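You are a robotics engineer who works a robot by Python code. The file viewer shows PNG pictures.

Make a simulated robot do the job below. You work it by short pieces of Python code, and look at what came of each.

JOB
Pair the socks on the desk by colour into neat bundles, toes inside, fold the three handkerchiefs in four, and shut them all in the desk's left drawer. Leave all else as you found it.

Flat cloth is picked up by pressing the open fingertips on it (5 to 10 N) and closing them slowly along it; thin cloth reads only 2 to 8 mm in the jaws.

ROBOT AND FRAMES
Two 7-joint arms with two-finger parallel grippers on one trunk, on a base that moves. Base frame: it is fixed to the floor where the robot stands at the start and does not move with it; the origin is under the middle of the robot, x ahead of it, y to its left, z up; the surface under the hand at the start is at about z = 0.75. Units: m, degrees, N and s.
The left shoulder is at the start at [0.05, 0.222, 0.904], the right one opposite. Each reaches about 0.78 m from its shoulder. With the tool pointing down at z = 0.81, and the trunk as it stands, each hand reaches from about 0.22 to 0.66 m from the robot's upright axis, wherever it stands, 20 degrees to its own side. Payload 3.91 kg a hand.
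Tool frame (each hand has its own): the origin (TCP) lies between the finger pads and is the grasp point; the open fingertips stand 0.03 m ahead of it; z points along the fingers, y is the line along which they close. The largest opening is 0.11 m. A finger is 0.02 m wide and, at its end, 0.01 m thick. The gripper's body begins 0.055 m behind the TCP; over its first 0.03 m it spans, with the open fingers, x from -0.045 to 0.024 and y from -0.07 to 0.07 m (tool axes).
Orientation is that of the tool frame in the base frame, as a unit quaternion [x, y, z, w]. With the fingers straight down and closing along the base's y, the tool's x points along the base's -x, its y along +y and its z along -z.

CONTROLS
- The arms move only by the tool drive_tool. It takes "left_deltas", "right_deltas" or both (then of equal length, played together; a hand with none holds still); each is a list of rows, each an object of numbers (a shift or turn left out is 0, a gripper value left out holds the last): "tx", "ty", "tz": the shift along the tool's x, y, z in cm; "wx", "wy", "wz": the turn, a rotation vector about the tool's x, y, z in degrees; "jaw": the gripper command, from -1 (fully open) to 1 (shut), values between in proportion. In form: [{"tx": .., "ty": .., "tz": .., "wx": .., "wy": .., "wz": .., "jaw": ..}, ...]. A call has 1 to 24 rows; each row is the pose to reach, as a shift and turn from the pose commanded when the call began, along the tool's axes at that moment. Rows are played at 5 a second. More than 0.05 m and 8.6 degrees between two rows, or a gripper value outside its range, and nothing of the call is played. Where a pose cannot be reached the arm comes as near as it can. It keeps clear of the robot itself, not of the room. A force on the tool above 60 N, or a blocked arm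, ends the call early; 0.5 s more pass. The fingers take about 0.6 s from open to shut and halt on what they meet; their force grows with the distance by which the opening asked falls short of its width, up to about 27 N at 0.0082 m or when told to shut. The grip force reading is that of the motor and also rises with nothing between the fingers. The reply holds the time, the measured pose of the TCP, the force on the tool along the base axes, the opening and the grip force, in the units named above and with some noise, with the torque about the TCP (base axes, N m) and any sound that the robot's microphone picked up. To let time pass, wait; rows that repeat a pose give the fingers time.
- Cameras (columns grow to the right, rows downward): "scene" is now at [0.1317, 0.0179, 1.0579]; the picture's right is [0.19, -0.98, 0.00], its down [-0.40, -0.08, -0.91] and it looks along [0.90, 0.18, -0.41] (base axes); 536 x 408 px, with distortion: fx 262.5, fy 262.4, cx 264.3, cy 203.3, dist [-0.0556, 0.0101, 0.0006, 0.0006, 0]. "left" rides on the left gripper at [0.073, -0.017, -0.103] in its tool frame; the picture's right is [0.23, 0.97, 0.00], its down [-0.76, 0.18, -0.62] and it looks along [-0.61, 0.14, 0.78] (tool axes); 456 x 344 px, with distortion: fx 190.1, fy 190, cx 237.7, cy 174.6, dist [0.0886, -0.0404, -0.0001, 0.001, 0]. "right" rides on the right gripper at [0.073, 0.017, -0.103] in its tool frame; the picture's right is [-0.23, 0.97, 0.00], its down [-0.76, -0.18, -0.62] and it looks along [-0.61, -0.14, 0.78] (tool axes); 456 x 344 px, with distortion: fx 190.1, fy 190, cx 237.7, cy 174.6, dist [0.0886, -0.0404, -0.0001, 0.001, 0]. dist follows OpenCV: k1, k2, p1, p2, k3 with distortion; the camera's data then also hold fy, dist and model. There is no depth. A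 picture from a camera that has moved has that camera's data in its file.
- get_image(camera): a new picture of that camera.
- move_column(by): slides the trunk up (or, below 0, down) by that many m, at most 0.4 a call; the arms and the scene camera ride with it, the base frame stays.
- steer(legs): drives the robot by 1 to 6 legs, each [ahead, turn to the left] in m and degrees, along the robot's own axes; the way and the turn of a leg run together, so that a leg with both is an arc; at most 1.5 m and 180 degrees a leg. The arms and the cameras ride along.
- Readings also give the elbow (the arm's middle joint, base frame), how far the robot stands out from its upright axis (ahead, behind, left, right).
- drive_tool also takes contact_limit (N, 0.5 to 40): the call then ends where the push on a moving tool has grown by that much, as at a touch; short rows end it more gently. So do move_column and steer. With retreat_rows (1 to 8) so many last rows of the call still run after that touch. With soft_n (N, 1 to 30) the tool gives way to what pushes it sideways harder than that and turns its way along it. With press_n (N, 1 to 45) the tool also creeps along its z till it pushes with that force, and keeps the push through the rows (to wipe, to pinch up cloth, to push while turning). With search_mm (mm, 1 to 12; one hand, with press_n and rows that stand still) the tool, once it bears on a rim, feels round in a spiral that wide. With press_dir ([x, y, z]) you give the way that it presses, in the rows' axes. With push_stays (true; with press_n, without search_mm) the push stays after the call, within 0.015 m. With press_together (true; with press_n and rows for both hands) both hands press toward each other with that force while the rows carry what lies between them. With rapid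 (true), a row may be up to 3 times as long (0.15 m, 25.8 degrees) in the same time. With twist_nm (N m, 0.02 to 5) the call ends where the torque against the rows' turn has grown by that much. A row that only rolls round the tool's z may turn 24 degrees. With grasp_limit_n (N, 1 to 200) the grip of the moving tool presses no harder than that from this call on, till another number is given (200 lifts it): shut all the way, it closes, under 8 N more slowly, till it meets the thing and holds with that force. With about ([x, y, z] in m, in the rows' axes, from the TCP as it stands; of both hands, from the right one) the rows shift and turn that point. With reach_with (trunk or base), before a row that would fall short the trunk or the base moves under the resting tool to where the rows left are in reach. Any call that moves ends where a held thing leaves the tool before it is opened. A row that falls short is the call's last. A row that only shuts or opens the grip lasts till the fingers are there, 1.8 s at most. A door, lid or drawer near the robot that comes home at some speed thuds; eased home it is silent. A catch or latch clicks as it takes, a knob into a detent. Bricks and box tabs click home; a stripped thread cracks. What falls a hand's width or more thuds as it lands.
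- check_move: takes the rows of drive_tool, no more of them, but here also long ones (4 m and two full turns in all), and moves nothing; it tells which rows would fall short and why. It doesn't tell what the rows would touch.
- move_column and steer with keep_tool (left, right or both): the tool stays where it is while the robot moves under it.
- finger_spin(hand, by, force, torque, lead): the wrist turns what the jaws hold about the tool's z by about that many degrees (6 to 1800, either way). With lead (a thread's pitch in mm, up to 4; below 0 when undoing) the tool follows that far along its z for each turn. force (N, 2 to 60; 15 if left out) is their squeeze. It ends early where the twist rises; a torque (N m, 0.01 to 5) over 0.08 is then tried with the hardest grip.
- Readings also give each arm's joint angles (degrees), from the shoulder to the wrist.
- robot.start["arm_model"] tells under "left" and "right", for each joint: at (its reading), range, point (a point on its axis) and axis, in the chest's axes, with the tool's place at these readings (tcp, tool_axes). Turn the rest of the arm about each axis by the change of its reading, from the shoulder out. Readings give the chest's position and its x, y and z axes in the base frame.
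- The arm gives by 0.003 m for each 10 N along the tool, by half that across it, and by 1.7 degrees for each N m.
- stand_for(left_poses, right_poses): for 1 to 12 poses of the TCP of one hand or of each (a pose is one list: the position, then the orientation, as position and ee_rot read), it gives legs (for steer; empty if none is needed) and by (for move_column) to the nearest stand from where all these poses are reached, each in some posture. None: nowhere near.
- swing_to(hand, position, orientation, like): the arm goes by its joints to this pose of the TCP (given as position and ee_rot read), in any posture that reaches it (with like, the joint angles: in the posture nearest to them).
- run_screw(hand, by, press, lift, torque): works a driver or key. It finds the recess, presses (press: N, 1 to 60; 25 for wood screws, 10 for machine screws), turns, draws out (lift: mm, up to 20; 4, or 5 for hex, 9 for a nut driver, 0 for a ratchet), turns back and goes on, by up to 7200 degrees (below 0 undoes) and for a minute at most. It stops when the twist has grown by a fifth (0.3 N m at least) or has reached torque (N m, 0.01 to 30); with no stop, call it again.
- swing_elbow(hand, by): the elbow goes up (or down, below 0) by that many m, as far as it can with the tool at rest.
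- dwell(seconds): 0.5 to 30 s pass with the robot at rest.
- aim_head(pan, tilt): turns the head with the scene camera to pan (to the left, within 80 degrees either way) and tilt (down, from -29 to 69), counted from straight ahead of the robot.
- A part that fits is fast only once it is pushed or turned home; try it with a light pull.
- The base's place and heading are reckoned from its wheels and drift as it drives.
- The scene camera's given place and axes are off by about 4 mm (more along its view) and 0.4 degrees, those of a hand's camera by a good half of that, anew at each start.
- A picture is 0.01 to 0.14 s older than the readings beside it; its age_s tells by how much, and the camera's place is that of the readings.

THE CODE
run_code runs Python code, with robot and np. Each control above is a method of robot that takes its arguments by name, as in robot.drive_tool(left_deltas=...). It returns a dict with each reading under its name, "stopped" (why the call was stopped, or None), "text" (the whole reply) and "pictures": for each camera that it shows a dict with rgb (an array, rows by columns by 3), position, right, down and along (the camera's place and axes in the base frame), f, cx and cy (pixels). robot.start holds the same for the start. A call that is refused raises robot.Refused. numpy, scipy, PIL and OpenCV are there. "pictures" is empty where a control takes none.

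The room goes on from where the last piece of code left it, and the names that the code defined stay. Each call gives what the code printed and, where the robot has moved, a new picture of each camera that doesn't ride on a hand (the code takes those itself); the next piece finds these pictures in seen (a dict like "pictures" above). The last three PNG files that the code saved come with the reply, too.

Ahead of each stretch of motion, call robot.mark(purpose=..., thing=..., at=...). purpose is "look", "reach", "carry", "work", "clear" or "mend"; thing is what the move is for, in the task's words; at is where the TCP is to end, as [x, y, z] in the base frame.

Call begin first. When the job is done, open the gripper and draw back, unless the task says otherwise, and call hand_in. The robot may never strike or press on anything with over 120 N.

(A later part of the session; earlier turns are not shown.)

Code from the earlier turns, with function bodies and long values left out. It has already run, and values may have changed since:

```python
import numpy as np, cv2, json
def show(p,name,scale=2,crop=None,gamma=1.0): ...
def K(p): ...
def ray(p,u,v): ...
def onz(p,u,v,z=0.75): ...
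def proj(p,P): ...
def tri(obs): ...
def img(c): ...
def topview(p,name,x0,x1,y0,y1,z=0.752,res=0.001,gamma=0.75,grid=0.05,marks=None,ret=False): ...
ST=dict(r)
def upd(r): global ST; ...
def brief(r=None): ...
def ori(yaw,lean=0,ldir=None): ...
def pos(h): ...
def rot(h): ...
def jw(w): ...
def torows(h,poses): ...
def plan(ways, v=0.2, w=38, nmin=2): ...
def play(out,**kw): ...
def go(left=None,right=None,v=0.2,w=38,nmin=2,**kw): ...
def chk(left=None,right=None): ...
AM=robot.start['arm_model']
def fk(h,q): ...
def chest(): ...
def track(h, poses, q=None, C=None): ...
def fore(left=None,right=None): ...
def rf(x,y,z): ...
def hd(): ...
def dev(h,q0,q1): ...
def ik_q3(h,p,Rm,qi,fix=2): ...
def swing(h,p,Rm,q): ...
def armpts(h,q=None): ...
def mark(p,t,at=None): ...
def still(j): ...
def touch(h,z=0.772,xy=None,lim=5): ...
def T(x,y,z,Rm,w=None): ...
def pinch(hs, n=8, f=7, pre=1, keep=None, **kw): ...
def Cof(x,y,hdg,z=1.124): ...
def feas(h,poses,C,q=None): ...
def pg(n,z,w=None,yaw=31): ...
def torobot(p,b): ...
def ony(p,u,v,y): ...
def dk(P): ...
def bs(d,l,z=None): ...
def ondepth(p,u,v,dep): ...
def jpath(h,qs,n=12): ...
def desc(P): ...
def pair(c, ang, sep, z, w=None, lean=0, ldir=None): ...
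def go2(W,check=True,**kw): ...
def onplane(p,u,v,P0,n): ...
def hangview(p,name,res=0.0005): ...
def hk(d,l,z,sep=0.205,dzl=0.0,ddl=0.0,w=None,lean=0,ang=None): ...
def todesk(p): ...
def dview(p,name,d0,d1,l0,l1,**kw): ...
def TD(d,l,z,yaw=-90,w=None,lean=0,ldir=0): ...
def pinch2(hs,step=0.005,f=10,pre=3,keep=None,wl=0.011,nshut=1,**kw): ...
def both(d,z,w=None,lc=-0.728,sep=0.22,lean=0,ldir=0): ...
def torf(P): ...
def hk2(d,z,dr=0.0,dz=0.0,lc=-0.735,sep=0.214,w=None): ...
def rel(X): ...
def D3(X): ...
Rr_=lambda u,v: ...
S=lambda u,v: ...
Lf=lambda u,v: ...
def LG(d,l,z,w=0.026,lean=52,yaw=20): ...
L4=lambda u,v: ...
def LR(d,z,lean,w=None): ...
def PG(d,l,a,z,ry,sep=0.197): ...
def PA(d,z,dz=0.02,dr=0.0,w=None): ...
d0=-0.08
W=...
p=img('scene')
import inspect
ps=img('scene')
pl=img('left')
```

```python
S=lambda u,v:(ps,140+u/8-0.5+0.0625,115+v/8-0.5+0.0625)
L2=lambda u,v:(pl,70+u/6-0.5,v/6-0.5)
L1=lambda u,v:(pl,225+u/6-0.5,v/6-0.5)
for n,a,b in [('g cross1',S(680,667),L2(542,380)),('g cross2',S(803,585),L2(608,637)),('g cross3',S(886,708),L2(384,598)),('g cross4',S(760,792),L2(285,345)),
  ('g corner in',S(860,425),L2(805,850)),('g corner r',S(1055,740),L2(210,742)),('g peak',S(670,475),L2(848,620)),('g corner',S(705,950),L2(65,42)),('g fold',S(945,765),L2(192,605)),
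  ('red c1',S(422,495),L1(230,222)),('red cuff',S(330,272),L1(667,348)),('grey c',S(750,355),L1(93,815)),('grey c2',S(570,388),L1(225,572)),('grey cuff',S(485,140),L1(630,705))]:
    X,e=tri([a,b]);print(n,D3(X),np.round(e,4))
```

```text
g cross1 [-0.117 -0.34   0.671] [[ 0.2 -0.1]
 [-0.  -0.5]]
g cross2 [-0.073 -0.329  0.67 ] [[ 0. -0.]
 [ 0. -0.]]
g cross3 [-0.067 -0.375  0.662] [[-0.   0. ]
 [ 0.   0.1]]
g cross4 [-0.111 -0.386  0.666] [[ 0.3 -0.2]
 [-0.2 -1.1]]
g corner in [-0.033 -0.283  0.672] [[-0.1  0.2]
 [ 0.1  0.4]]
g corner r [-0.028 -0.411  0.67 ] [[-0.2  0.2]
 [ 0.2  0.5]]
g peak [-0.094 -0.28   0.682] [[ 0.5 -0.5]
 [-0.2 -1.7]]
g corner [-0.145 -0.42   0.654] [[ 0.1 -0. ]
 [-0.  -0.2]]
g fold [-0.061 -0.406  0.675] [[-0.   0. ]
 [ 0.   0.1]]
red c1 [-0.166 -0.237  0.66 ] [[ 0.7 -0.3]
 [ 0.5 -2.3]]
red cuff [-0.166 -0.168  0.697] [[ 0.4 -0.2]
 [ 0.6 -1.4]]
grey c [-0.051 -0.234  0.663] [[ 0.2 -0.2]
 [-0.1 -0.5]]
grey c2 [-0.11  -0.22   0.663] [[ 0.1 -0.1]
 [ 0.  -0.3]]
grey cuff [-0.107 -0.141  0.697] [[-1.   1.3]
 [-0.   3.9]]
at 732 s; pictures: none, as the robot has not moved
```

```python
for ld in (0,25):
    A=[TD(-0.30,-0.272,0.785,0,0.0,10,ld),TD(-0.385,-0.278,0.755,0,0.0,20,ld),TD(-0.392,-0.278,0.673,0,0.0,25,ld)]
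    B=[TD(-0.33,-0.278,0.673,0,0,28,ld),TD(-0.15,-0.278,0.671,0,0,48,ld),TD(-0.02,-0.278,0.669,0,0,58,ld),TD(0.012,-0.278,0.669,0,0,58,ld)]
    fore(A);chk(A);fore(A+B);chk(A+B)
```

```text
left [0.365 0.152 0.812] [ 74  72 -95 111  77 -72   6] el [0.09 0.11 1.09] e 0.000
left [0.299 0.132 0.814] [ 72  87 -97 122  75 -65   2] el [0.02 0.07 1.11] e 0.000
left [0.195 0.103 0.815] [  67  112 -102  130   77  -50  -16] el [-0.05 -0.02  1.15] e 0.000
left [0.095 0.079 0.783] [  72  129 -120  119  101  -33  -62] el [-0.08 -0.11  1.17] e 0.000
left [0.086 0.077 0.7  ] [  91  123 -145  104  114  -26  -83] el [-0.08 -0.09  1.1 ] e 0.000
check: every row is in reach
left [0.365 0.152 0.812] [ 74  72 -95 111  77 -72   6] el [0.09 0.11 1.09] e 0.000
left [0.197 0.104 0.815] [  67  112 -102  130   77  -51  -16] el [-0.05 -0.02  1.15] e 0.000
left [0.097 0.079 0.7  ] [  90  122 -146  105  115  -24  -82] el [-0.07 -0.08  1.1 ] e 0.000
left [0.283 0.112 0.693] [ 111  101 -147  111  164   -4 -116] el [-0.03  0.01  1.09] e 0.158
left [0.471 0.144 0.685] [  75   48 -146   89  106   38  -18] el [0.2  0.13 1.05] e 0.000
check: every row is in reach
left [0.365 0.152 0.812] [ 74  72 -95 112  77 -73   6] el [0.09 0.11 1.09] e 0.000
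left [0.299 0.132 0.814] [ 72  87 -97 123  73 -66   4] el [0.02 0.07 1.11] e 0.000
left [0.196 0.102 0.815] [  67  112 -103  133   69  -50   -9] el [-0.05 -0.02  1.16] e 0.000
left [0.096 0.075 0.783] [  63  128 -120  125   79  -20  -42] el [-0.07 -0.1   1.19] e 0.000
left [0.088 0.072 0.7  ] [  78  118 -146  111   72   -3  -39] el [-0.07 -0.06  1.13] e 0.000
check: every row is in reach
left [0.365 0.152 0.812] [ 74  72 -95 112  77 -73   6] el [0.09 0.11 1.09] e 0.000
left [0.198 0.102 0.815] [  67  112 -103  133   69  -50   -9] el [-0.05 -0.02  1.15] e 0.000
left [0.1   0.074 0.7  ] [  81  118 -147  112   55   -4  -23] el [-0.07 -0.06  1.13] e 0.005
left [0.287 0.103 0.693] [  71   77 -147  115  -49  -41  107] el [0.05 0.09 1.08] e 0.000
left [0.475 0.134 0.685] [  73   41 -145   99  -33  -57  117] el [0.23 0.13 1.04] e 0.000
check: every row is in reach
at 732 s; pictures: scene
```

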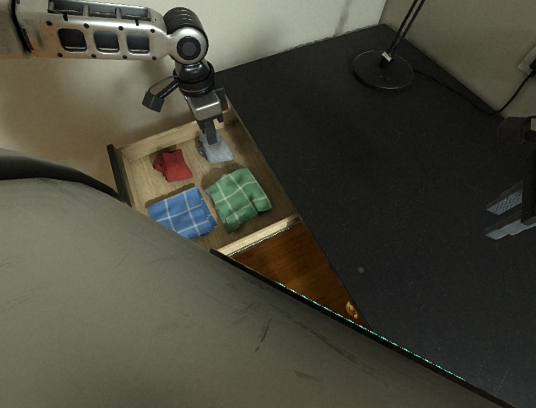

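```python
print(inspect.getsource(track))
res=[]
import itertools,time
t0=time.time()
for (l0,ld0,y0),(l1,ld1,y1) in itertools.product([(10,0,0),(10,0,20),(20,20,20),(25,10,10),(40,15,15),(45,0,0)],[(58,0,0),(58,12,12),(60,30,30),(58,-15,-15)]):
    A=[TD(-0.30,-0.272,0.785,y0*.6,0.0,l0*.5,ld0),TD(-0.385,-0.278,0.755,y0,0.0,l0*.85,ld0),TD(-0.392,-0.278,0.673,y0,0.0,l0,ld0)]
    B=[TD(-0.33,-0.278,0.673,y0,0,l0,ld0),TD(-0.04,-0.278,0.669,y1,0,l1,ld1),TD(0.012,-0.278,0.669,y1,0,l1,ld1)]
    out=plan({'left':A+B});t=track('left',out['left']);q=np.array([x[0] for x in t]);e=max(x[2] for x in t)
    print((l0,ld0,y0),(l1,ld1,y1),'trav',np.abs(np.diff(q,axis=0)).sum(0).round(),'max step %.0f'%np.abs(np.diff(q,axis=0)).max(),'e %.3f'%e,'q6',q[[12,16,20,24,-1],5].round())
    if time.time()-t0>100:break
```

```text
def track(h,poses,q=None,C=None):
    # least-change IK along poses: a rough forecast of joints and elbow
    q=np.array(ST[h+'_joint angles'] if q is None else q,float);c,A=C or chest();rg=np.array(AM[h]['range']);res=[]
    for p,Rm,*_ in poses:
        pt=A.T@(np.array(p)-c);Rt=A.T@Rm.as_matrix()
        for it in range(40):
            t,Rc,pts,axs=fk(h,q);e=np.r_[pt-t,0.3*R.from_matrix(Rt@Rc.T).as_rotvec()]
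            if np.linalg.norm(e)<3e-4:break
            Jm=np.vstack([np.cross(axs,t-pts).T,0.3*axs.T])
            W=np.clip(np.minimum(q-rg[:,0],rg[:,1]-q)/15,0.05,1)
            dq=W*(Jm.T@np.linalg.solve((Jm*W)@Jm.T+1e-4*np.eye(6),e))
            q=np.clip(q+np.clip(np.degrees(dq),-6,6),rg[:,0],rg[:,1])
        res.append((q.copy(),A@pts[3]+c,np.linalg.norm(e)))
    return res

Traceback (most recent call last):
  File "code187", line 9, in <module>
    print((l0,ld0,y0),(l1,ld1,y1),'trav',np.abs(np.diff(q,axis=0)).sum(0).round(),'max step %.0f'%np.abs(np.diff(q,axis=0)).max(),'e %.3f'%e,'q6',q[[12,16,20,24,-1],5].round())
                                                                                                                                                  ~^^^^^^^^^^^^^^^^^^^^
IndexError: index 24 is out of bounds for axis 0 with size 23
at 732 s; pictures: none, as the robot has not moved
```

```python
t0=time.time()
def mk(l0,ld0,y0,l1,ld1,y1):
    A=[TD(-0.30,-0.272,0.785,y0*.6,0.0,l0*.5,ld0),TD(-0.385,-0.278,0.755,y0,0.0,l0*.85,ld0),TD(-0.392,-0.278,0.673,y0,0.0,l0,ld0)]
    B=[TD(-0.33,-0.278,0.673,y0,0,l0,ld0),TD(-0.04,-0.278,0.669,y1,0,l1,ld1),TD(0.012,-0.278,0.669,y1,0,l1,ld1)]
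    return A,B
for a,b in itertools.product([(10,0,0),(10,0,30),(20,20,20),(25,10,10),(40,15,15),(45,0,0),(30,45,45)],[(58,0,0),(58,12,12),(60,30,30),(58,-15,-15)]):
    A,B=mk(*a,*b)
    out=plan({'left':A+B},v=0.12);t=track('left',out['left']);q=np.array([x[0] for x in t]);e=max(x[2] for x in t)
    print(a,b,'trav',np.abs(np.diff(q,axis=0)).sum(0).round(),'max step %.0f'%np.abs(np.diff(q,axis=0)).max(),'e %.3f'%e,'q6',q[np.linspace(len(q)//2,len(q)-1,5).astype(int),5].round())
    if time.time()-t0>100:break
print(AM['left']['range'])
```

```text
(10, 0, 0) (58, 0, 0) trav [124. 120. 162.  66. 128.  95. 176.] max step 30 e 0.000 q6 [-23. -19.  -4.   3.   2.]
(10, 0, 0) (58, 12, 12) trav [ 79. 118.  98.  61. 165.  91. 218.] max step 34 e 0.000 q6 [-23. -20. -14. -26. -27.]
(10, 0, 0) (60, 30, 30) trav [ 56. 130.  68.  60. 139. 111. 217.] max step 33 e 0.000 q6 [-23. -21. -30. -56. -59.]
(10, 0, 0) (58, -15, -15) trav [ 92. 119. 123.  76. 128.  98. 176.] max step 29 e 0.000 q6 [-23. -20.  -6. -19. -21.]
(10, 0, 30) (58, 0, 0) trav [ 89. 117. 121.  67. 200.  86. 194.] max step 31 e 0.000 q6 [-23. -20. -10. -12.  -9.]
(10, 0, 30) (58, 12, 12) trav [ 56. 122.  74.  63. 160.  91. 169.] max step 26 e 0.000 q6 [-23. -21. -21. -35. -36.]
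(10, 0, 30) (60, 30, 30) trav [ 50. 134.  61.  63. 136. 106. 166.] max step 24 e 0.000 q6 [-23. -23. -36. -59. -62.]
(10, 0, 30) (58, -15, -15) trav [ 48. 120.  69.  76.  53. 112.  65.] max step 14 e 0.000 q6 [-23. -19.   2.  20.  23.]
(20, 20, 20) (58, 0, 0) trav [ 53. 139.  55.  74. 187. 115. 216.] max step 31 e 0.000 q6 [-14. -10. -20. -35. -36.]
(20, 20, 20) (58, 12, 12) trav [ 55. 142.  55.  69. 166. 117. 202.] max step 28 e 0.000 q6 [-14. -13. -28. -43. -45.]
(20, 20, 20) (60, 30, 30) trav [ 58. 149.  55.  68. 151. 132. 197.] max step 32 e 0.000 q6 [-15. -18. -42. -62. -64.]
(20, 20, 20) (58, -15, -15) trav [ 49. 142.  53.  82. 212. 126. 227.] max step 55 e 0.067 q6 [-15.  -8. -14. -34. -37.]
(25, 10, 10) (58, 0, 0) trav [ 80. 131.  85.  73.  97. 103. 143.] max step 22 e 0.000 q6 [-14.   8.  16.  24.  22.]
(25, 10, 10) (58, 12, 12) trav [ 80. 131.  87.  69.  90. 107. 131.] max step 23 e 0.000 q6 [-14.  11.  21.  30.  30.]
(25, 10, 10) (60, 30, 30) trav [ 84. 136.  92.  69. 104. 126. 136.] max step 23 e 0.000 q6 [-13.  16.  34.  49.  51.]
(25, 10, 10) (58, -15, -15) trav [ 91. 133.  91.  82. 124. 106. 172.] max step 20 e 0.000 q6 [-14.   5.  13.  25.  26.]
(40, 15, 15) (58, 0, 0) trav [110.  77.  52.  67. 116.  81. 144.] max step 19 e 0.335 q6 [-34. -38. -43. -45. -44.]
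(40, 15, 15) (58, 12, 12) trav [102.  77.  52.  75. 142.  76. 174.] max step 19 e 0.381 q6 [-33. -35. -34. -32. -32.]
(40, 15, 15) (60, 30, 30) trav [ 93.  76.  52.  96. 223. 101. 249.] max step 20 e 0.557 q6 [-35. -31. -25. -23. -44.]
(40, 15, 15) (58, -15, -15) trav [118.  77.  52.  73. 105. 102. 138.] max step 19 e 0.293 q6 [-33. -42. -53. -63. -63.]
(45, 0, 0) (58, 0, 0) trav [105.  76.  52.  79. 115.  72. 173.] max step 17 e 0.335 q6 [-52. -51. -49. -47. -44.]
(45, 0, 0) (58, 12, 12) trav [ 97.  76.  52.  89. 141.  84. 203.] max step 17 e 0.381 q6 [-52. -48. -42. -34. -32.]
(45, 0, 0) (60, 30, 30) trav [ 87.  76.  52. 111. 224. 117. 281.] max step 22 e 0.561 q6 [-52. -44. -29. -21. -44.]
(45, 0, 0) (58, -15, -15) trav [113.  76.  52.  71. 104.  82. 153.] max step 17 e 0.293 q6 [-52. -54. -59. -64. -63.]
(30, 45, 45) (58, 0, 0) trav [105.  77.  52.  70. 119.  85. 144.] max step 28 e 0.335 q6 [-26. -34. -36. -43. -44.]
(30, 45, 45) (58, 12, 12) trav [ 97.  77.  52.  63. 108.  78. 127.] max step 28 e 0.381 q6 [-26. -34. -32. -31. -32.]
(30, 45, 45) (60, 30, 30) trav [ 86.  77.  52.  75. 159.  97. 117.] max step 30 e 0.558 q6 [-26. -33. -30. -28. -44.]
(30, 45, 45) (58, -15, -15) trav [114.  77.  52.  79. 119. 106. 157.] max step 29 e 0.293 q6 [-26. -35. -44. -60. -63.]
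[[-66.0, 170.0], [-23.0, 147.0], [-147.0, 147.0], [2.0, 144.0], [-164.0, 164.0], [-115.0, 115.0], [-172.0, 172.0]]
at 732 s; pictures: none, as the robot has not moved
```

```python
for u,v in [(107.5,145.5),(113,144.5),(116,195),(124,200)]:
    print(D3(onz(ps,u,v,0.717)))
mark('reach','left drawer knob',bs(-0.392,-0.278,0.70))
go([TD(-0.25,-0.27,0.785,14,0.006,4,0),TD(-0.375,-0.278,0.765,25,0.0,10,0)],v=0.22)
brief()
pl=img('left');ps2=img('scene');show(pl,'l.png',2,gamma=0.8);show(ps2,'s.png',6,crop=(80,90,290,260),gamma=0.8)
for P in [(-0.354,-0.278,0.677),(-0.325,-0.278,0.717)]: print(proj(pl,np.array(bs(*P))))
```

```text
[-0.332 -0.092  0.717]
[-0.319 -0.095  0.717]
[-0.34  -0.249  0.717]
[-0.326 -0.271  0.717]
t 734.1 stop None base [0.3371, -0.3493, 45.4] chest z 1.1219
  left [0.1099, 0.0802, 0.7937] yaw 35 z [ 0.17  0.03 -0.98] F [0.0, 0.9, 1.2] w 0.0 g 18.6 el [-0.068, -0.077, 1.179] q [  65  124 -112  126   83  -39  -12]
  right [0.7659, -0.2095, 0.8894] yaw -44 z [-0.  0. -1.] F [-0.1, 2.7, 1.9] w 0.0358 g 0.1 el [0.825, -0.479, 1.167] q [ 106   50 -117  114  -87   72  -29]
   ["left joints allow a turn about the tool's z of: [160.0, -190.0]", 'stops so far: 1']
[[235.6509 108.4059]]
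[[215.8446 144.6391]]
at 734 s; pictures: scene, l.png, s.png
```

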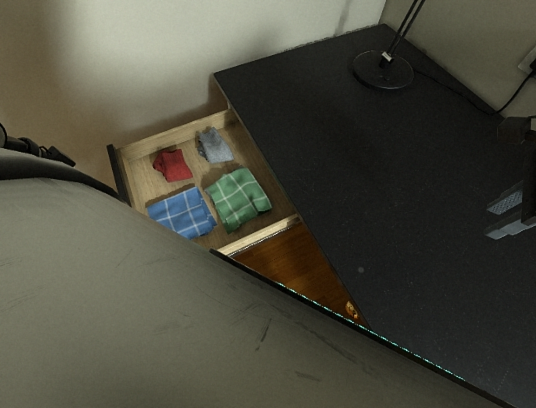

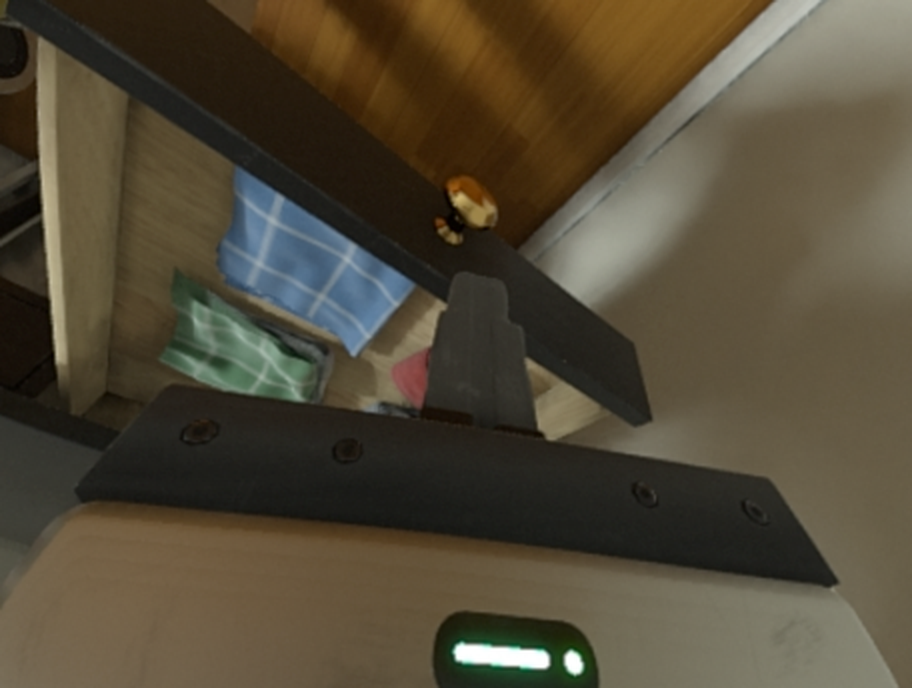

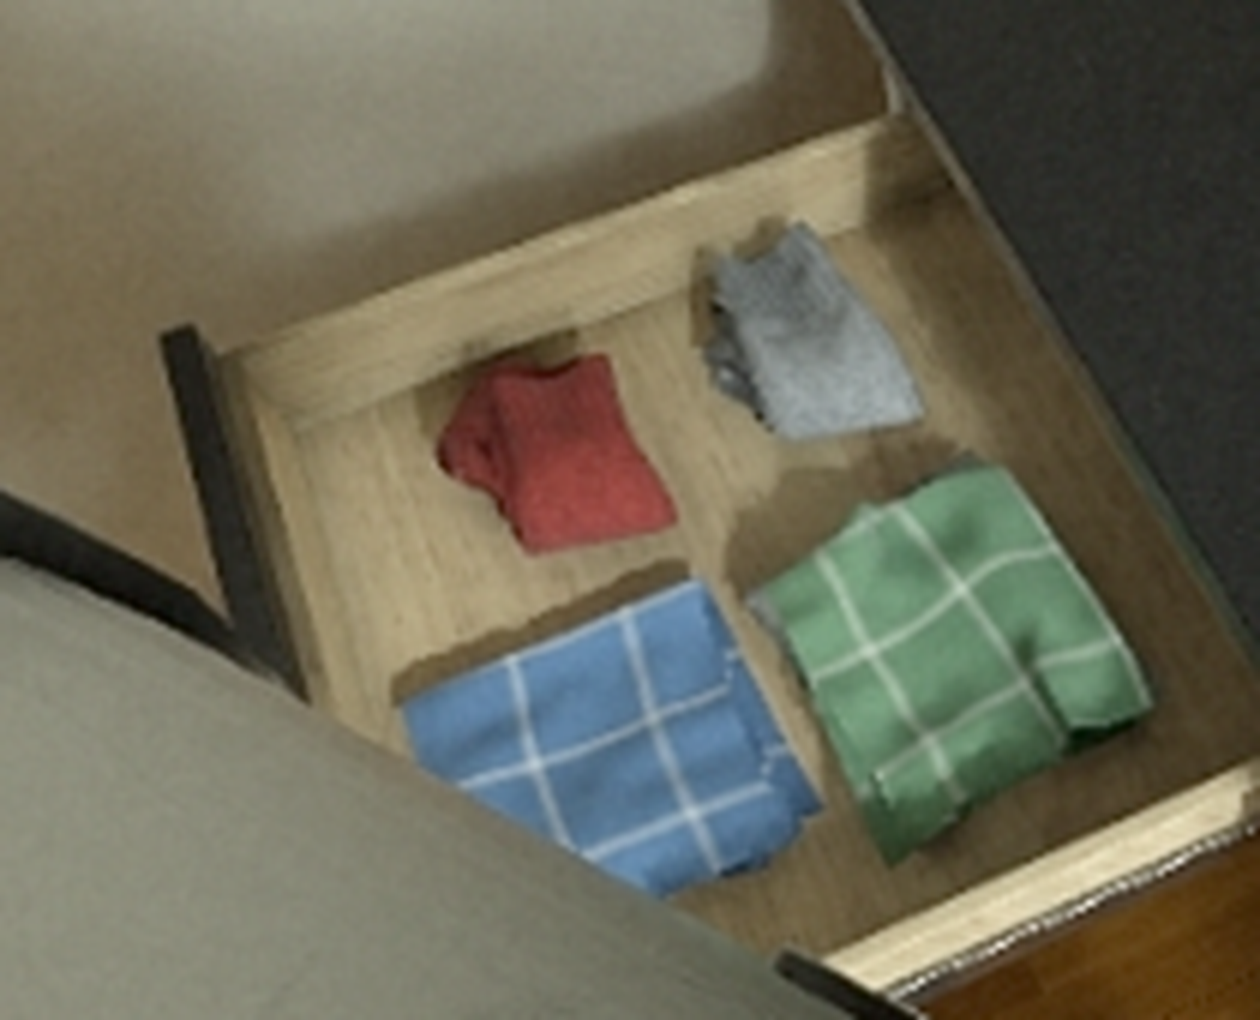

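```python
show(pl,'l.png',12,crop=(200,70,270,150),gamma=0.8)
for u,v in [(236,101),(238,98.5),(224.5,115.5)]: print(D3(onz(pl,u,v,0.677)))
for u,v in [(317,172),(325,208)]: print(D3(onz(pl,u,v,0.717)))
# grey cuff tip
S2=lambda u,v:(ps2,80+u/6-0.5,90+v/6-0.5)
pl_old=L1(0,0)[0]
```

```text
[-0.361 -0.283  0.677]
[-0.365 -0.283  0.677]
[-0.338 -0.283  0.677]
[-0.373 -0.166  0.717]
[-0.337 -0.098  0.717]
at 734 s; pictures: l.png
```

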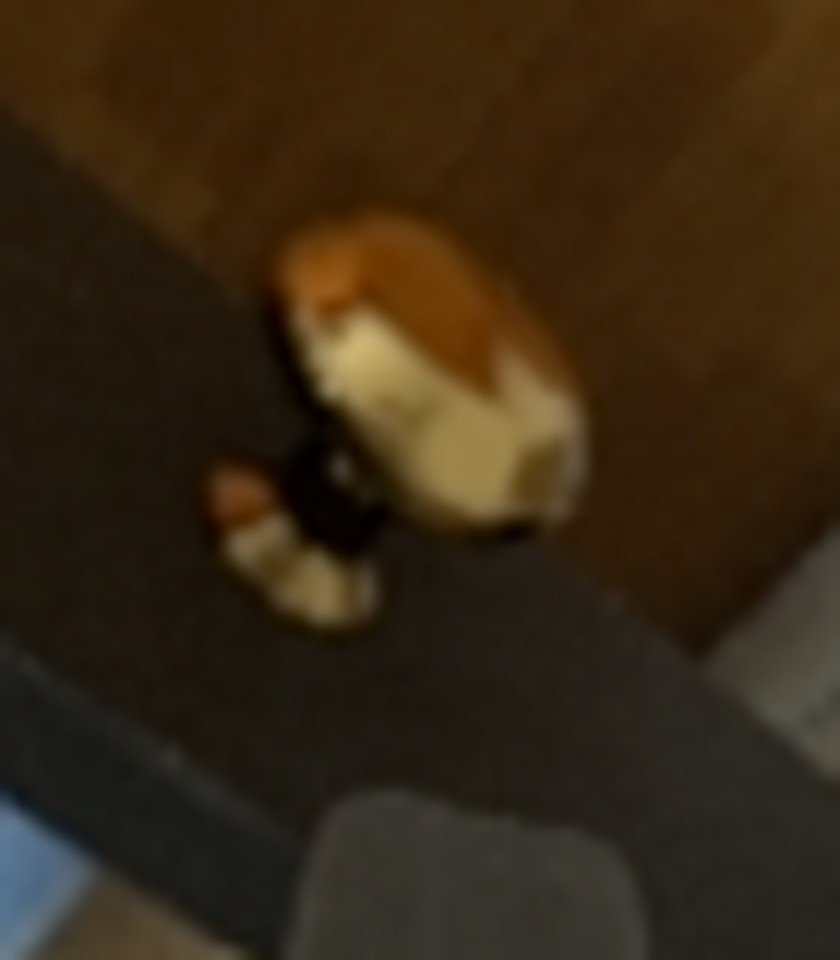

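```python
show(ps2,'s.png',4,crop=(190,50,410,360),gamma=0.6)
for u,v in [(213,73),(260,150),(300,215),(371,330)]: print(D3(onz(ps2,u,v,0.751)))
A=[TD(-0.398,-0.283,0.72,25,0.0,13,0),TD(-0.396,-0.283,0.677,25,0.0,15,0)]
B=[TD(-0.36,-0.283,0.674,22,0,18,0),TD(-0.06,-0.283,0.670,-5,0,60,-5)]
C=[TD(0.012,-0.283,0.669,-5,0,61,-5)]
fore(A+B+C);chk(A+B+C)
```

```text
[-0.003  0.006  0.751]
[-0.005 -0.305  0.751]
[-0.006 -0.488  0.751]
[-0.005 -0.722  0.751]
left [0.098 0.076 0.779] [  65  124 -116  123   84  -35  -16] el [-0.07 -0.08  1.18] e 0.000
left [0.119 0.078 0.703] [  72  110 -136  112   87  -16  -20] el [-0.05 -0.02  1.13] e 0.000
left [0.232 0.098 0.694] [  80   93 -147  110   78    6  -10] el [-0.    0.05  1.11] e 0.000
left [0.346 0.119 0.687] [  74   69 -147   99   85   31  -13] el [0.09 0.11 1.07] e 0.000
left [0.471 0.142 0.684] [  73   47 -146   86   94   40  -10] el [0.2  0.13 1.04] e 0.000
check: every row is in reach
at 734 s; pictures: scene, s.png
```

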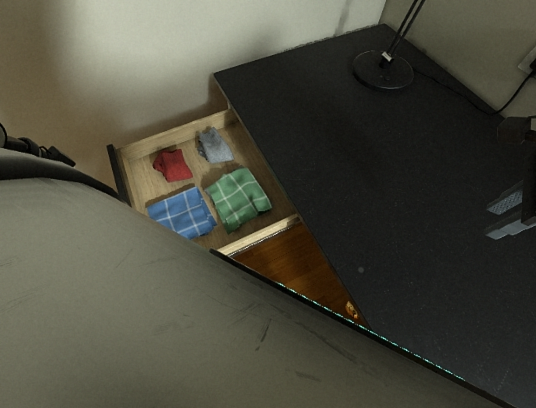

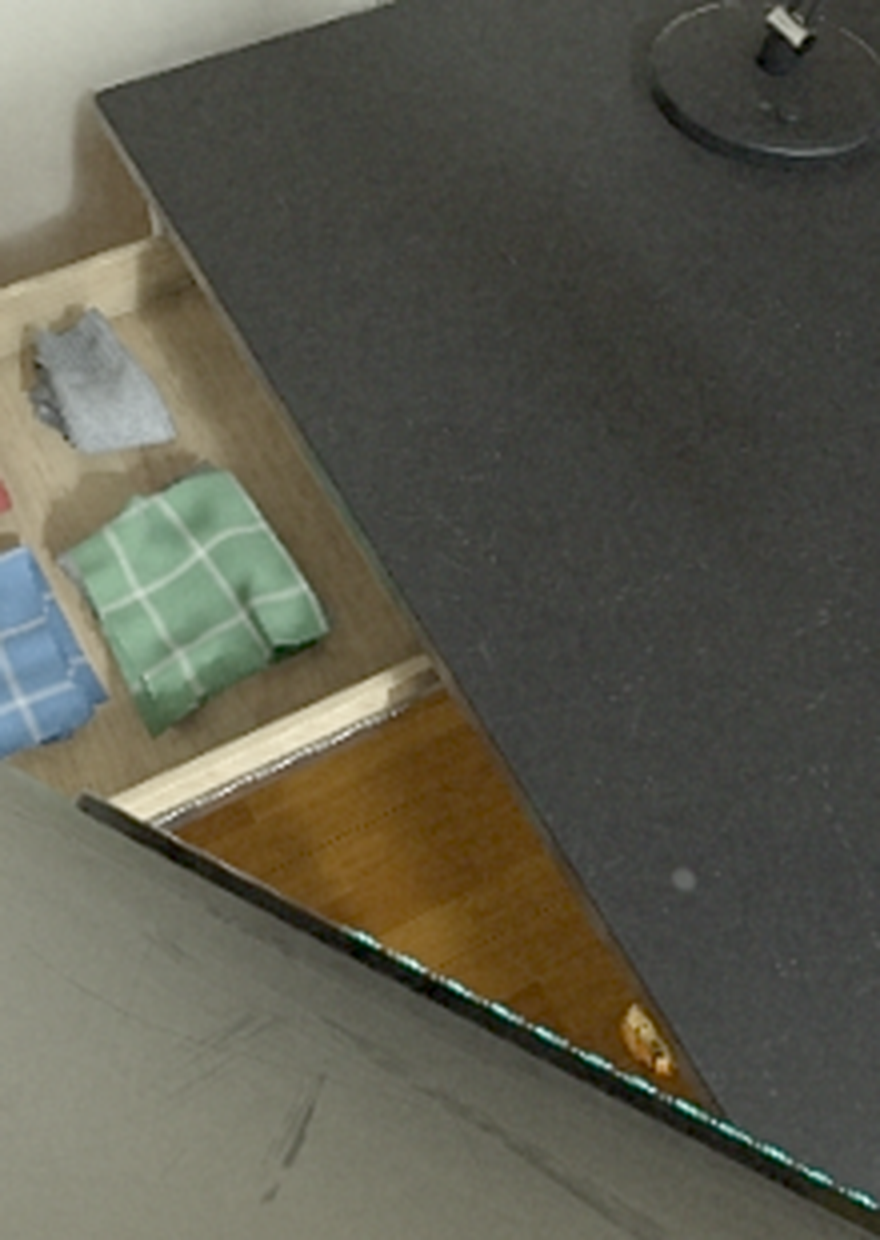

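```python
mark('reach','left drawer knob',A[-1][0])
go([TD(-0.398,-0.283,0.715,25,0.0,13,0),TD(-0.388,-0.283,0.675,24,0.0,16,0)],v=0.14)
mark('work','left drawer',B[-1][0])
go([TD(-0.36,-0.283,0.674,22,0,19,0),TD(-0.045,-0.283,0.670,-5,0,60,-5)],v=0.10)
brief()
pl=img('left');show(pl,'l.png',2,gamma=0.7)
```

```text
t 737.4 stop None base [0.3371, -0.3493, 45.4] chest z 1.121
  left [0.2107, 0.094, 0.6976] yaw 22 z [ 0.52  0.1  -0.85] F [-1.1, -1.3, 0.9] w 0.0 g 19.4 el [-0.022, 0.026, 1.11] q [  81   98 -146  111  137   -2  -71]
  right [0.7659, -0.2095, 0.8888] yaw -44 z [-0.  0. -1.] F [-0.1, 1.2, 0.5] w 0.0358 g 0.1 el [0.825, -0.479, 1.167] q [ 106   50 -118  114  -87   72  -29]
   ['left hand out of reach, approached as far as the arm can: row 7 (row 7: joint 3 at its end (1 is at the shoulder); short by 0.006 m and 1.0 degrees)', "left joints allow a turn about the tool's z of: [140.0, -270.0]", 'stops so far: 1']
at 737 s; pictures: scene, l.png
```

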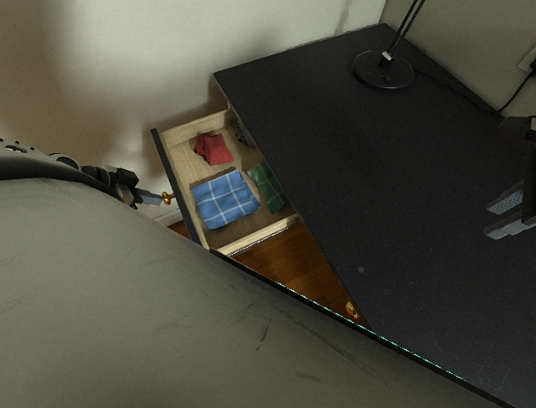

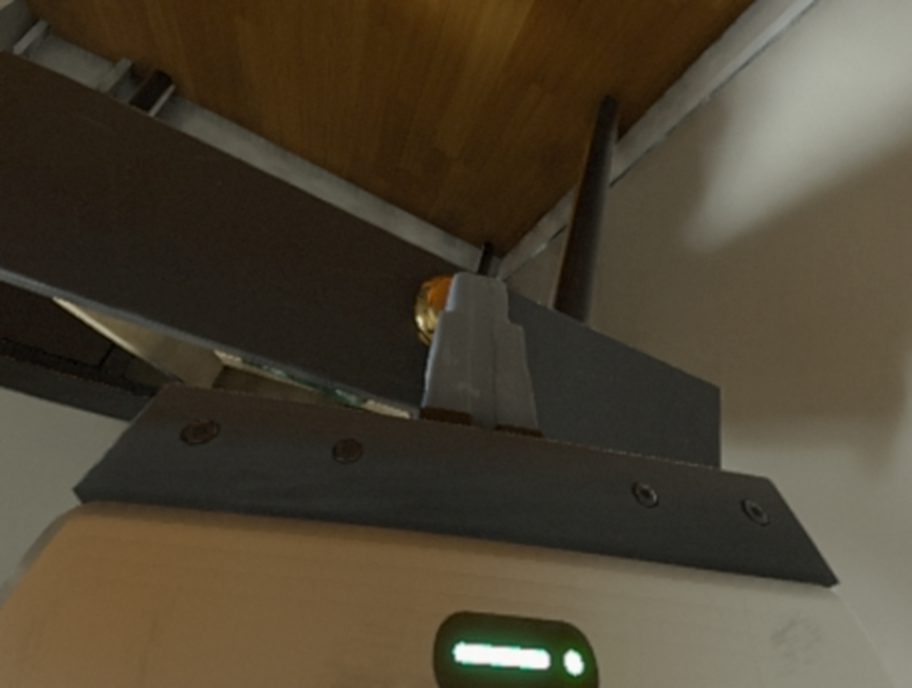

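```python
tip=pos('left')+0.03*rot('left').as_matrix()[:,2];print(D3(tip))
q=np.array(ST['left_joint angles']);c,Ac=chest();t,Rc,pts,axs=fk('left',q)
print('axis6',Ac@axs[5],'axis5',Ac@axs[4],'tilt dir for +q6',np.cross(Ac@axs[5],rot('left').as_matrix()[:,2]))
for mid in [(40,0,5),(42,10,10),(42,-10,0),(36,-10,0),(45,20,20),(33,0,10)]:
  for end in [(60,-5,-5),(61,8,8)]:
    W=[TD(-0.22,-0.283,0.672,mid[2],0,mid[0],mid[1]),TD(-0.045,-0.283,0.670,end[2],0,end[0],end[1])]
    out=plan({'left':W},v=0.10,w=25);t=track('left',out['left']);qq=np.vstack([q]+[x[0] for x in t]);e=max(x[2] for x in t)
    r=robot.check_move(left_deltas=torows('left',out['left']))
    print(mid,end,'trav',np.abs(np.diff(qq,axis=0)).sum(0).round(),'max %.0f'%np.abs(np.diff(qq,axis=0)).max(),'e %.3f'%e,qq[-1].round(),r['text'][:150])
```

```text
[-0.263 -0.283  0.672]
axis6 [0.8493 0.0727 0.5229] axis5 [-0.5123 -0.1255  0.8496] tilt dir for +q6 [-0.1123  0.9927  0.0443]
(40, 0, 5) (60, -5, -5) trav [62. 20.  2. 33. 27. 12. 55.] max 28 e 0.410 [ 131.  114. -147.  121.  164.   -5. -126.] left hand would fall short: row 1, 2, 3, 4, 5, 6, 7, 8, 9, 10, 11, 12 (row 1: joint 3 at its end (1 is at the shoulder); short by 0.005 m and 2.0 degr
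(40, 0, 5) (61, 8, 8) trav [ 83.  70.   2.  36.  99.  55. 131.] max 85 e 0.284 [  70.   55. -146.   97.  111.   48.  -27.] left hand would fall short: row 1, 2, 3, 4, 5, 6, 7, 8, 9, 10, 11, 12 (row 1: joint 3 at its end (1 is at the shoulder); short by 0.005 m and 2.0 degr
(42, 10, 10) (60, -5, -5) trav [18. 43.  2. 22. 77. 42. 91.] max 51 e 0.024 [  72.   56. -146.   91.   88.   40.  -12.] left hand would fall short: row 1, 2, 3, 4, 5, 6, 7, 8, 9, 10, 11, 12, 13 (row 1: joint 3 at its end (1 is at the shoulder); short by 0.005 m and 2.0 
(42, 10, 10) (61, 8, 8) trav [20. 45.  2. 15. 77. 50. 79.] max 52 e 0.024 [  70.   55. -146.   97.  111.   48.  -27.] left hand would fall short: row 1, 2, 3, 4, 5, 6, 7, 8, 9, 10, 11, 12 (row 1: joint 3 at its end (1 is at the shoulder); short by 0.005 m and 2.0 degr
(42, -10, 0) (60, -5, -5) trav [54. 20.  2. 28. 27. 22. 55.] max 28 e 0.413 [ 131.  115. -147.  121.  164.   -5. -127.] left hand would fall short: row 2, 3, 4, 5, 6, 7, 8, 9, 10, 11, 12, 13 (row 2: joint 3, 5 at its end (1 is at the shoulder); short by 0.009 m and 4.0 
(42, -10, 0) (61, 8, 8) trav [112.  80.   2.  43.  93.  74. 151.] max 97 e 0.309 [  70.   55. -147.   97.  111.   49.  -27.] left hand would fall short: row 2, 3, 4, 5, 6, 7, 8, 9, 10, 11, 12, 13 (row 2: joint 3, 5 at its end (1 is at the shoulder); short by 0.009 m and 4.0 
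(36, -10, 0) (60, -5, -5) trav [145.  39. 131.  21.  28.  13.  54.] max 117 e 0.048 [  -1.   60.  -43.   91.  163.  -14. -120.] left hand would fall short: row 3, 4, 5, 6, 7, 8, 9, 10, 11, 12, 13 (row 3: joint 3, 5 at its end (1 is at the shoulder); short by 0.007 m and 3.0 deg
(36, -10, 0) (61, 8, 8) trav [145.  46. 127.  21.  27.  16.  55.] max 121 e 0.054 [ -13.   52.  -29.   97.  163.   -1. -124.] left hand would fall short: row 3, 4, 5, 6, 7, 8, 9, 10, 11, 12, 13 (row 3: joint 3, 5 at its end (1 is at the shoulder); short by 0.007 m and 3.0 deg
(45, 20, 20) (60, -5, -5) trav [17. 42.  2. 25. 86. 42. 86.] max 44 e 0.000 [  72.   56. -146.   91.   88.   40.  -12.] every row is in reach
(45, 20, 20) (61, 8, 8) trav [16. 44.  3. 18. 65. 50. 71.] max 44 e 0.000 [  70.   55. -146.   97.  111.   48.  -27.] every row is in reach
(33, 0, 10) (60, -5, -5) trav [21. 36. 17. 21. 62. 34. 63.] max 33 e 0.000 [  61.   62. -129.   91.   78.   32.  -10.] every row is in reach
(33, 0, 10) (61, 8, 8) trav [20. 38. 13. 15. 33. 43. 42.] max 24 e 0.000 [  61.   60. -133.   97.  107.   41.  -30.] every row is in reach
at 738 s; pictures: scene
```

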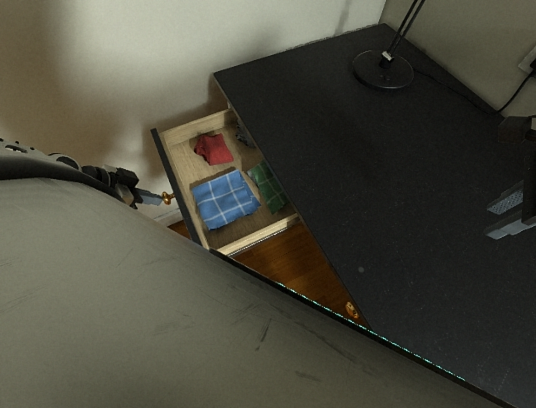

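```python
W=[TD(-0.21,-0.283,0.672,11,0,33,6),TD(-0.035,-0.283,0.670,7,0,61,7)]
r=chk(W)
if 'short' not in r['text']:
    mark('work','left drawer',W[-1][0])
    go(W,v=0.10,w=25)
brief()
tip=pos('left')+0.03*rot('left').as_matrix()[:,2];print(D3(tip))
pl=img('left');show(pl,'l.png',2,gamma=0.7)
ps=img('scene');show(ps,'s.png',5,crop=(130,50,330,260),gamma=0.6)
```

```text
check: every row is in reach
t 740.4 stop None base [0.3371, -0.3493, 45.4] chest z 1.1213
  left [0.4247, 0.1279, 0.6849] yaw 17 z [ 0.84  0.25 -0.48] F [-2.8, 1.6, 1.0] w 0.0 g 19.0 el [0.097, 0.095, 1.011] q [  44   64 -107   96  102   30  -34]
  right [0.7657, -0.2094, 0.8894] yaw -44 z [-0.  0. -1.] F [0.7, 0.7, 0.4] w 0.0358 g 0.0 el [0.825, -0.479, 1.167] q [ 106   50 -117  114  -87   72  -29]
   ["left joints allow a turn about the tool's z of: [140.0, -210.0]", 'stops so far: 1']
[-0.036 -0.283  0.67 ]
at 741 s; pictures: scene, l.png, s.png
```

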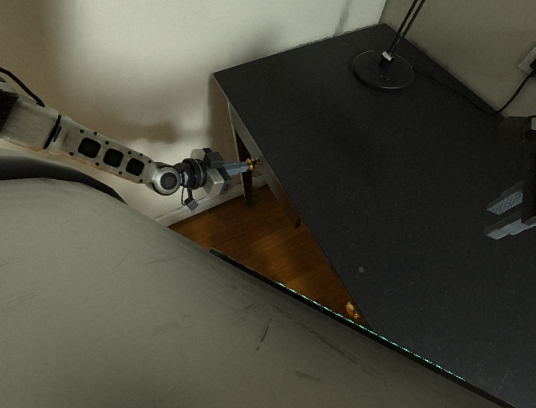

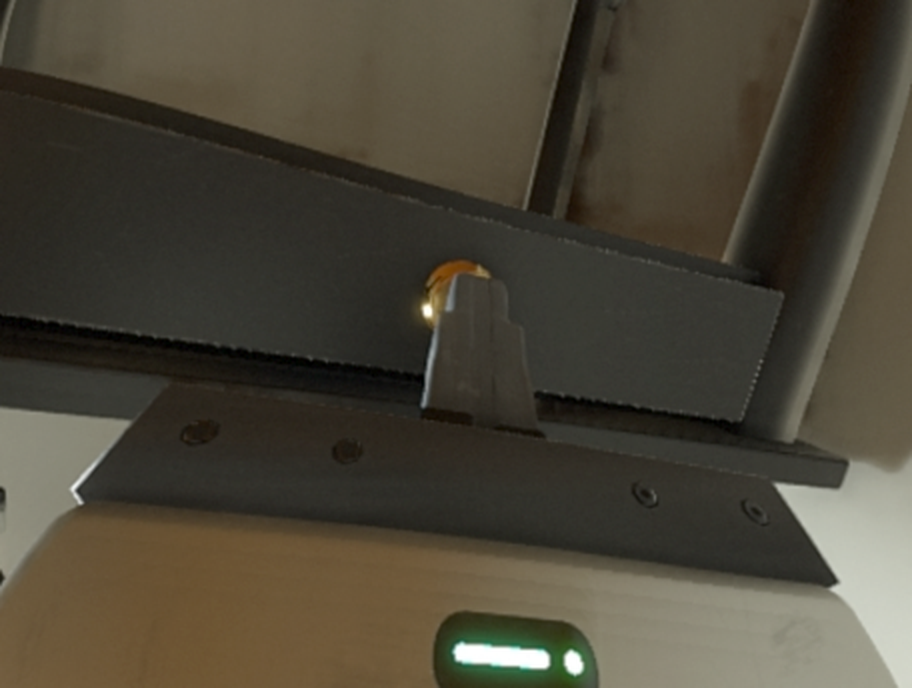

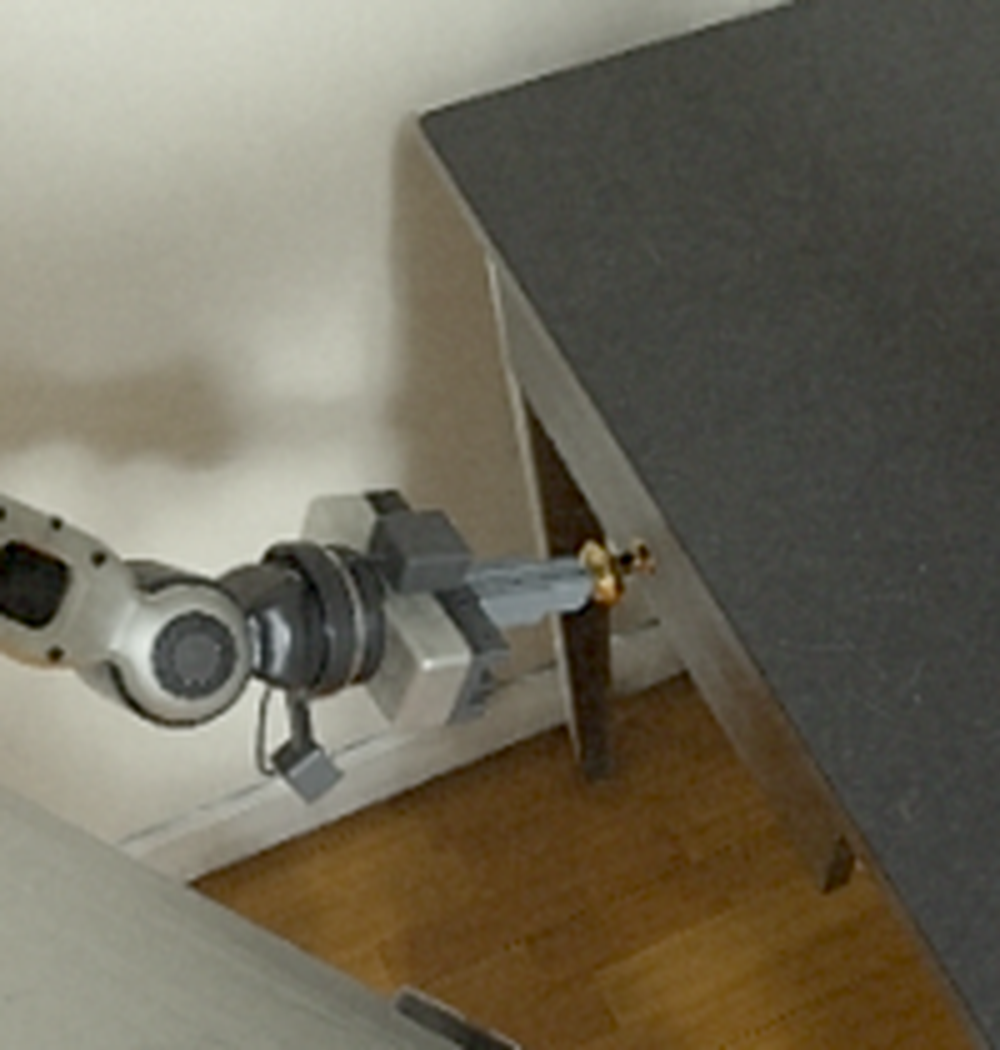

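```python
W=[TD(0.022,-0.283,0.670,7,0,61,7)]
mark('work','left drawer',TD(0.008,-0.283,0.670,7,0,61,7)[0])
r=go(W,v=0.025,contact_limit=12)
brief()
tip=pos('left')+0.03*rot('left').as_matrix()[:,2];print(D3(tip))
pl=img('left');show(pl,'l.png',2,gamma=0.6)
ps=img('scene');show(ps,'s.png',5,crop=(190,70,400,350),gamma=0.6)
```

```text
!! stopped stopped in row 10 (left hand): the force on the tool changed by as much as was asked; the commanded pose now lies on the row's line, as far along as the tool got err 0.025708898430538373
t 743.0 stop stopped in row 10 (left hand): the force on the tool changed by as much as was asked; the commanded pose now lies on the row's line, as far along as the tool got base [0.3372, -0.3493, 45.4] chest z 1.1213
  left [0.4563, 0.1333, 0.6838] yaw 17 z [ 0.84  0.25 -0.49] F [-3.9, 0.8, -0.3] w 0.0 g 19.5 el [0.116, 0.098, 1.001] q [  45   60 -105   94  108   28  -39]
  right [0.7658, -0.2096, 0.8895] yaw -44 z [-0.  0. -1.] F [0.7, 1.3, 0.4] w 0.0358 g 0.0 el [0.825, -0.479, 1.167] q [ 106   50 -117  114  -87   72  -29]
   ["left joints allow a turn about the tool's z of: [140.0, -290.0]", 'heard: click', 'stops so far: 1', "stopped in row 10 (left hand): the force on the tool changed by as much as was asked; the commanded pose now lies on the row's line, as far along as the tool got"]
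[-0.004 -0.283  0.669]
at 743 s; pictures: scene, l.png, s.png
```

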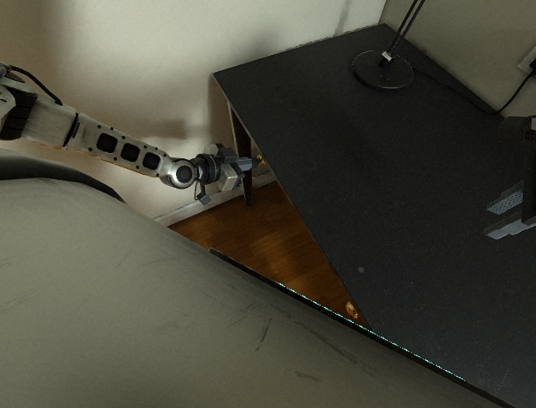

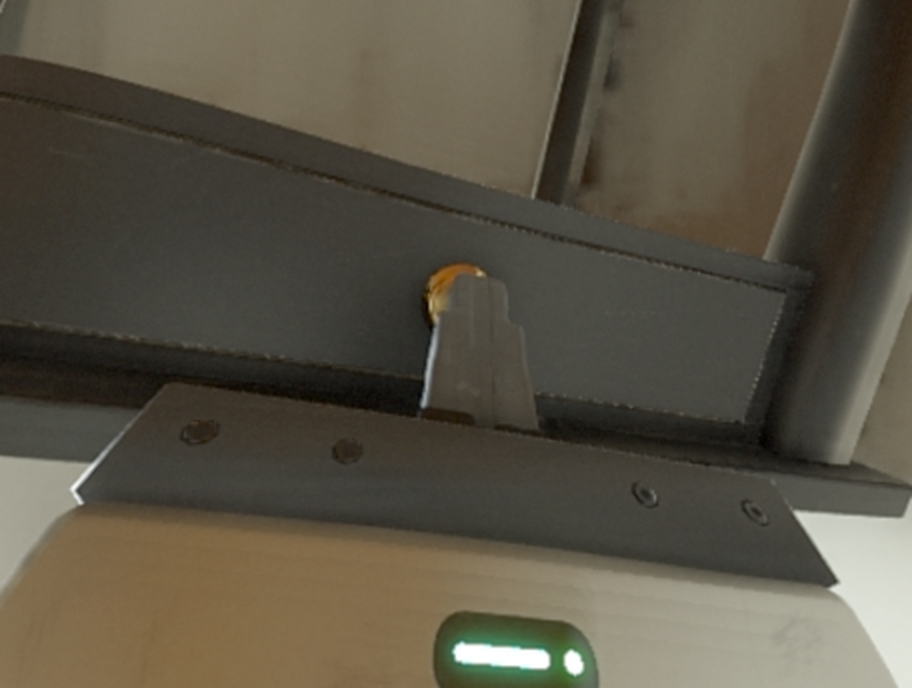

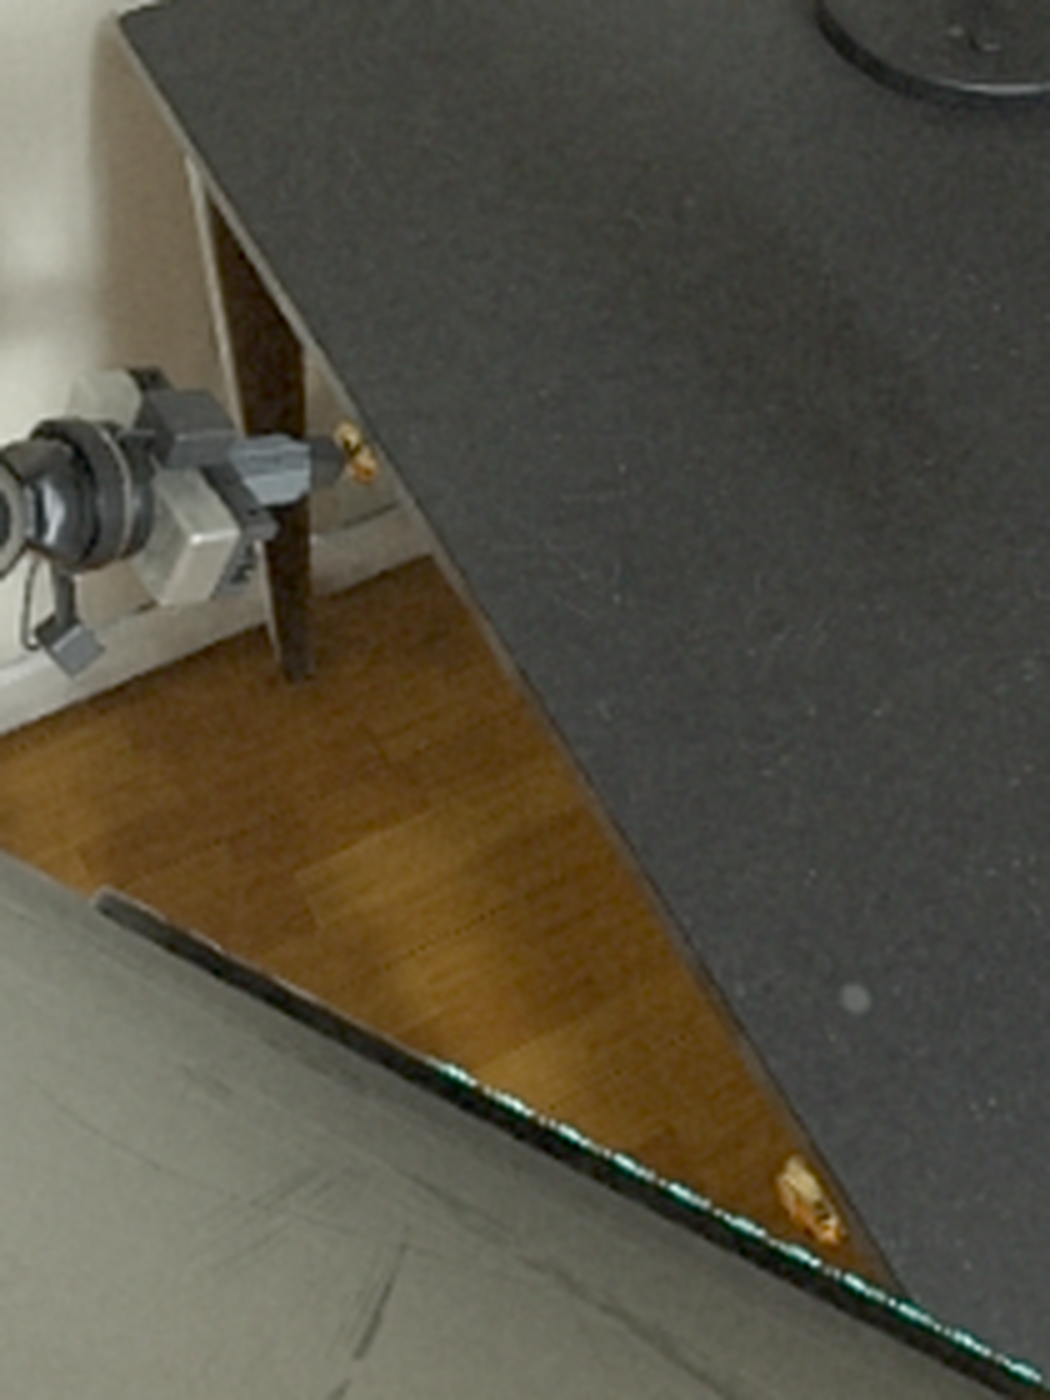

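```python
for u,v in [(190+357/5-.5,70+455/5-.5),(190+810/5-.5,70+1200/5-.5)]: print(D3(onz(ps,u,v,0.677)))
W=[TD(-0.07,-0.283,0.685,7,0.04,60,7),TD(-0.16,-0.283,0.76,7,0.10,58,10)]
pr=pos('right');Wr=[(pr+[0,0,0.004],None,0.06),(pr+[0,0,0.01],None,0.10)]
fore(W);r=chk(W,Wr)
```

```text
[ 0.007 -0.282  0.677]
[ 0.008 -0.685  0.677]
left [0.439 0.13  0.686] [  44   63 -106   96  105   29  -37] el [0.1  0.1  1.01] e 0.000
left [0.403 0.124 0.696] [  43   69 -107  100  101   30  -34] el [0.08 0.09 1.03] e 0.000
left [0.371 0.118 0.71 ] [  43   75 -108  105   98   31  -34] el [0.05 0.08 1.05] e 0.000
left [0.341 0.113 0.732] [  43   82 -109  111   96   31  -34] el [0.03 0.07 1.07] e 0.000
left [0.303 0.106 0.776] [  43   94 -109  120   91   28  -33] el [-0.    0.05  1.12] e 0.000
check: every row is in reach
at 743 s; pictures: scene
```

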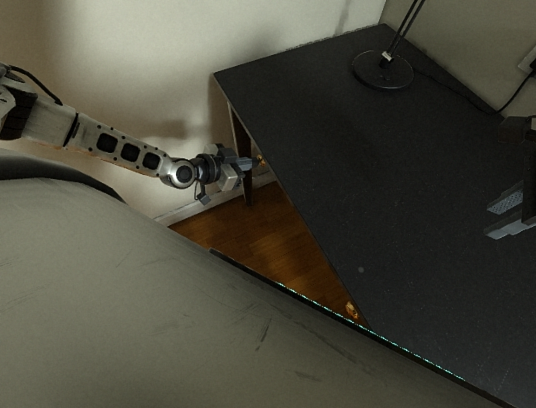

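```python
W=[TD(-0.07,-0.283,0.685,7,0.02,60,7),TD(-0.17,-0.283,0.76,7,0.105,58,10)]
Wr=[(pr,None,0.06),(pr,None,0.105)]
mark('clear','left drawer',W[-1][0])
go(W,Wr,v=0.18)
brief()
pl=img('left');show(pl,'l.png',2,gamma=0.6)
ps=img('scene');show(ps,'s.png',2,gamma=0.7)
prr=img('right');show(prr,'r.png',2,gamma=0.7)
for u,v in [(190+357/5-.5,70+455/5-.5)]: print(D3(onz(ps,u,v,0.677)))
```

```text
t 744.8 stop None base [0.3371, -0.3493, 45.4] chest z 1.1213
  left [0.2947, 0.1034, 0.7763] yaw 18 z [ 0.79  0.29 -0.53] F [0.9, 1.3, -2.0] w 0.1047 g 0.1 el [-0.006, 0.045, 1.124] q [  40   95 -107  120   89   29  -31]
  right [0.7658, -0.2094, 0.8893] yaw -44 z [-0.  0. -1.] F [1.0, 1.1, 0.7] w 0.1047 g 0.0 el [0.825, -0.479, 1.167] q [ 106   50 -117  114  -87   72  -29]
   ["left joints allow a turn about the tool's z of: [140.0, -200.0]", "right joints allow a turn about the tool's z of: [200.0, -140.0]", 'stops so far: 1']
[ 0.007 -0.282  0.677]
at 745 s; pictures: scene, l.png, s.png, r.png
```

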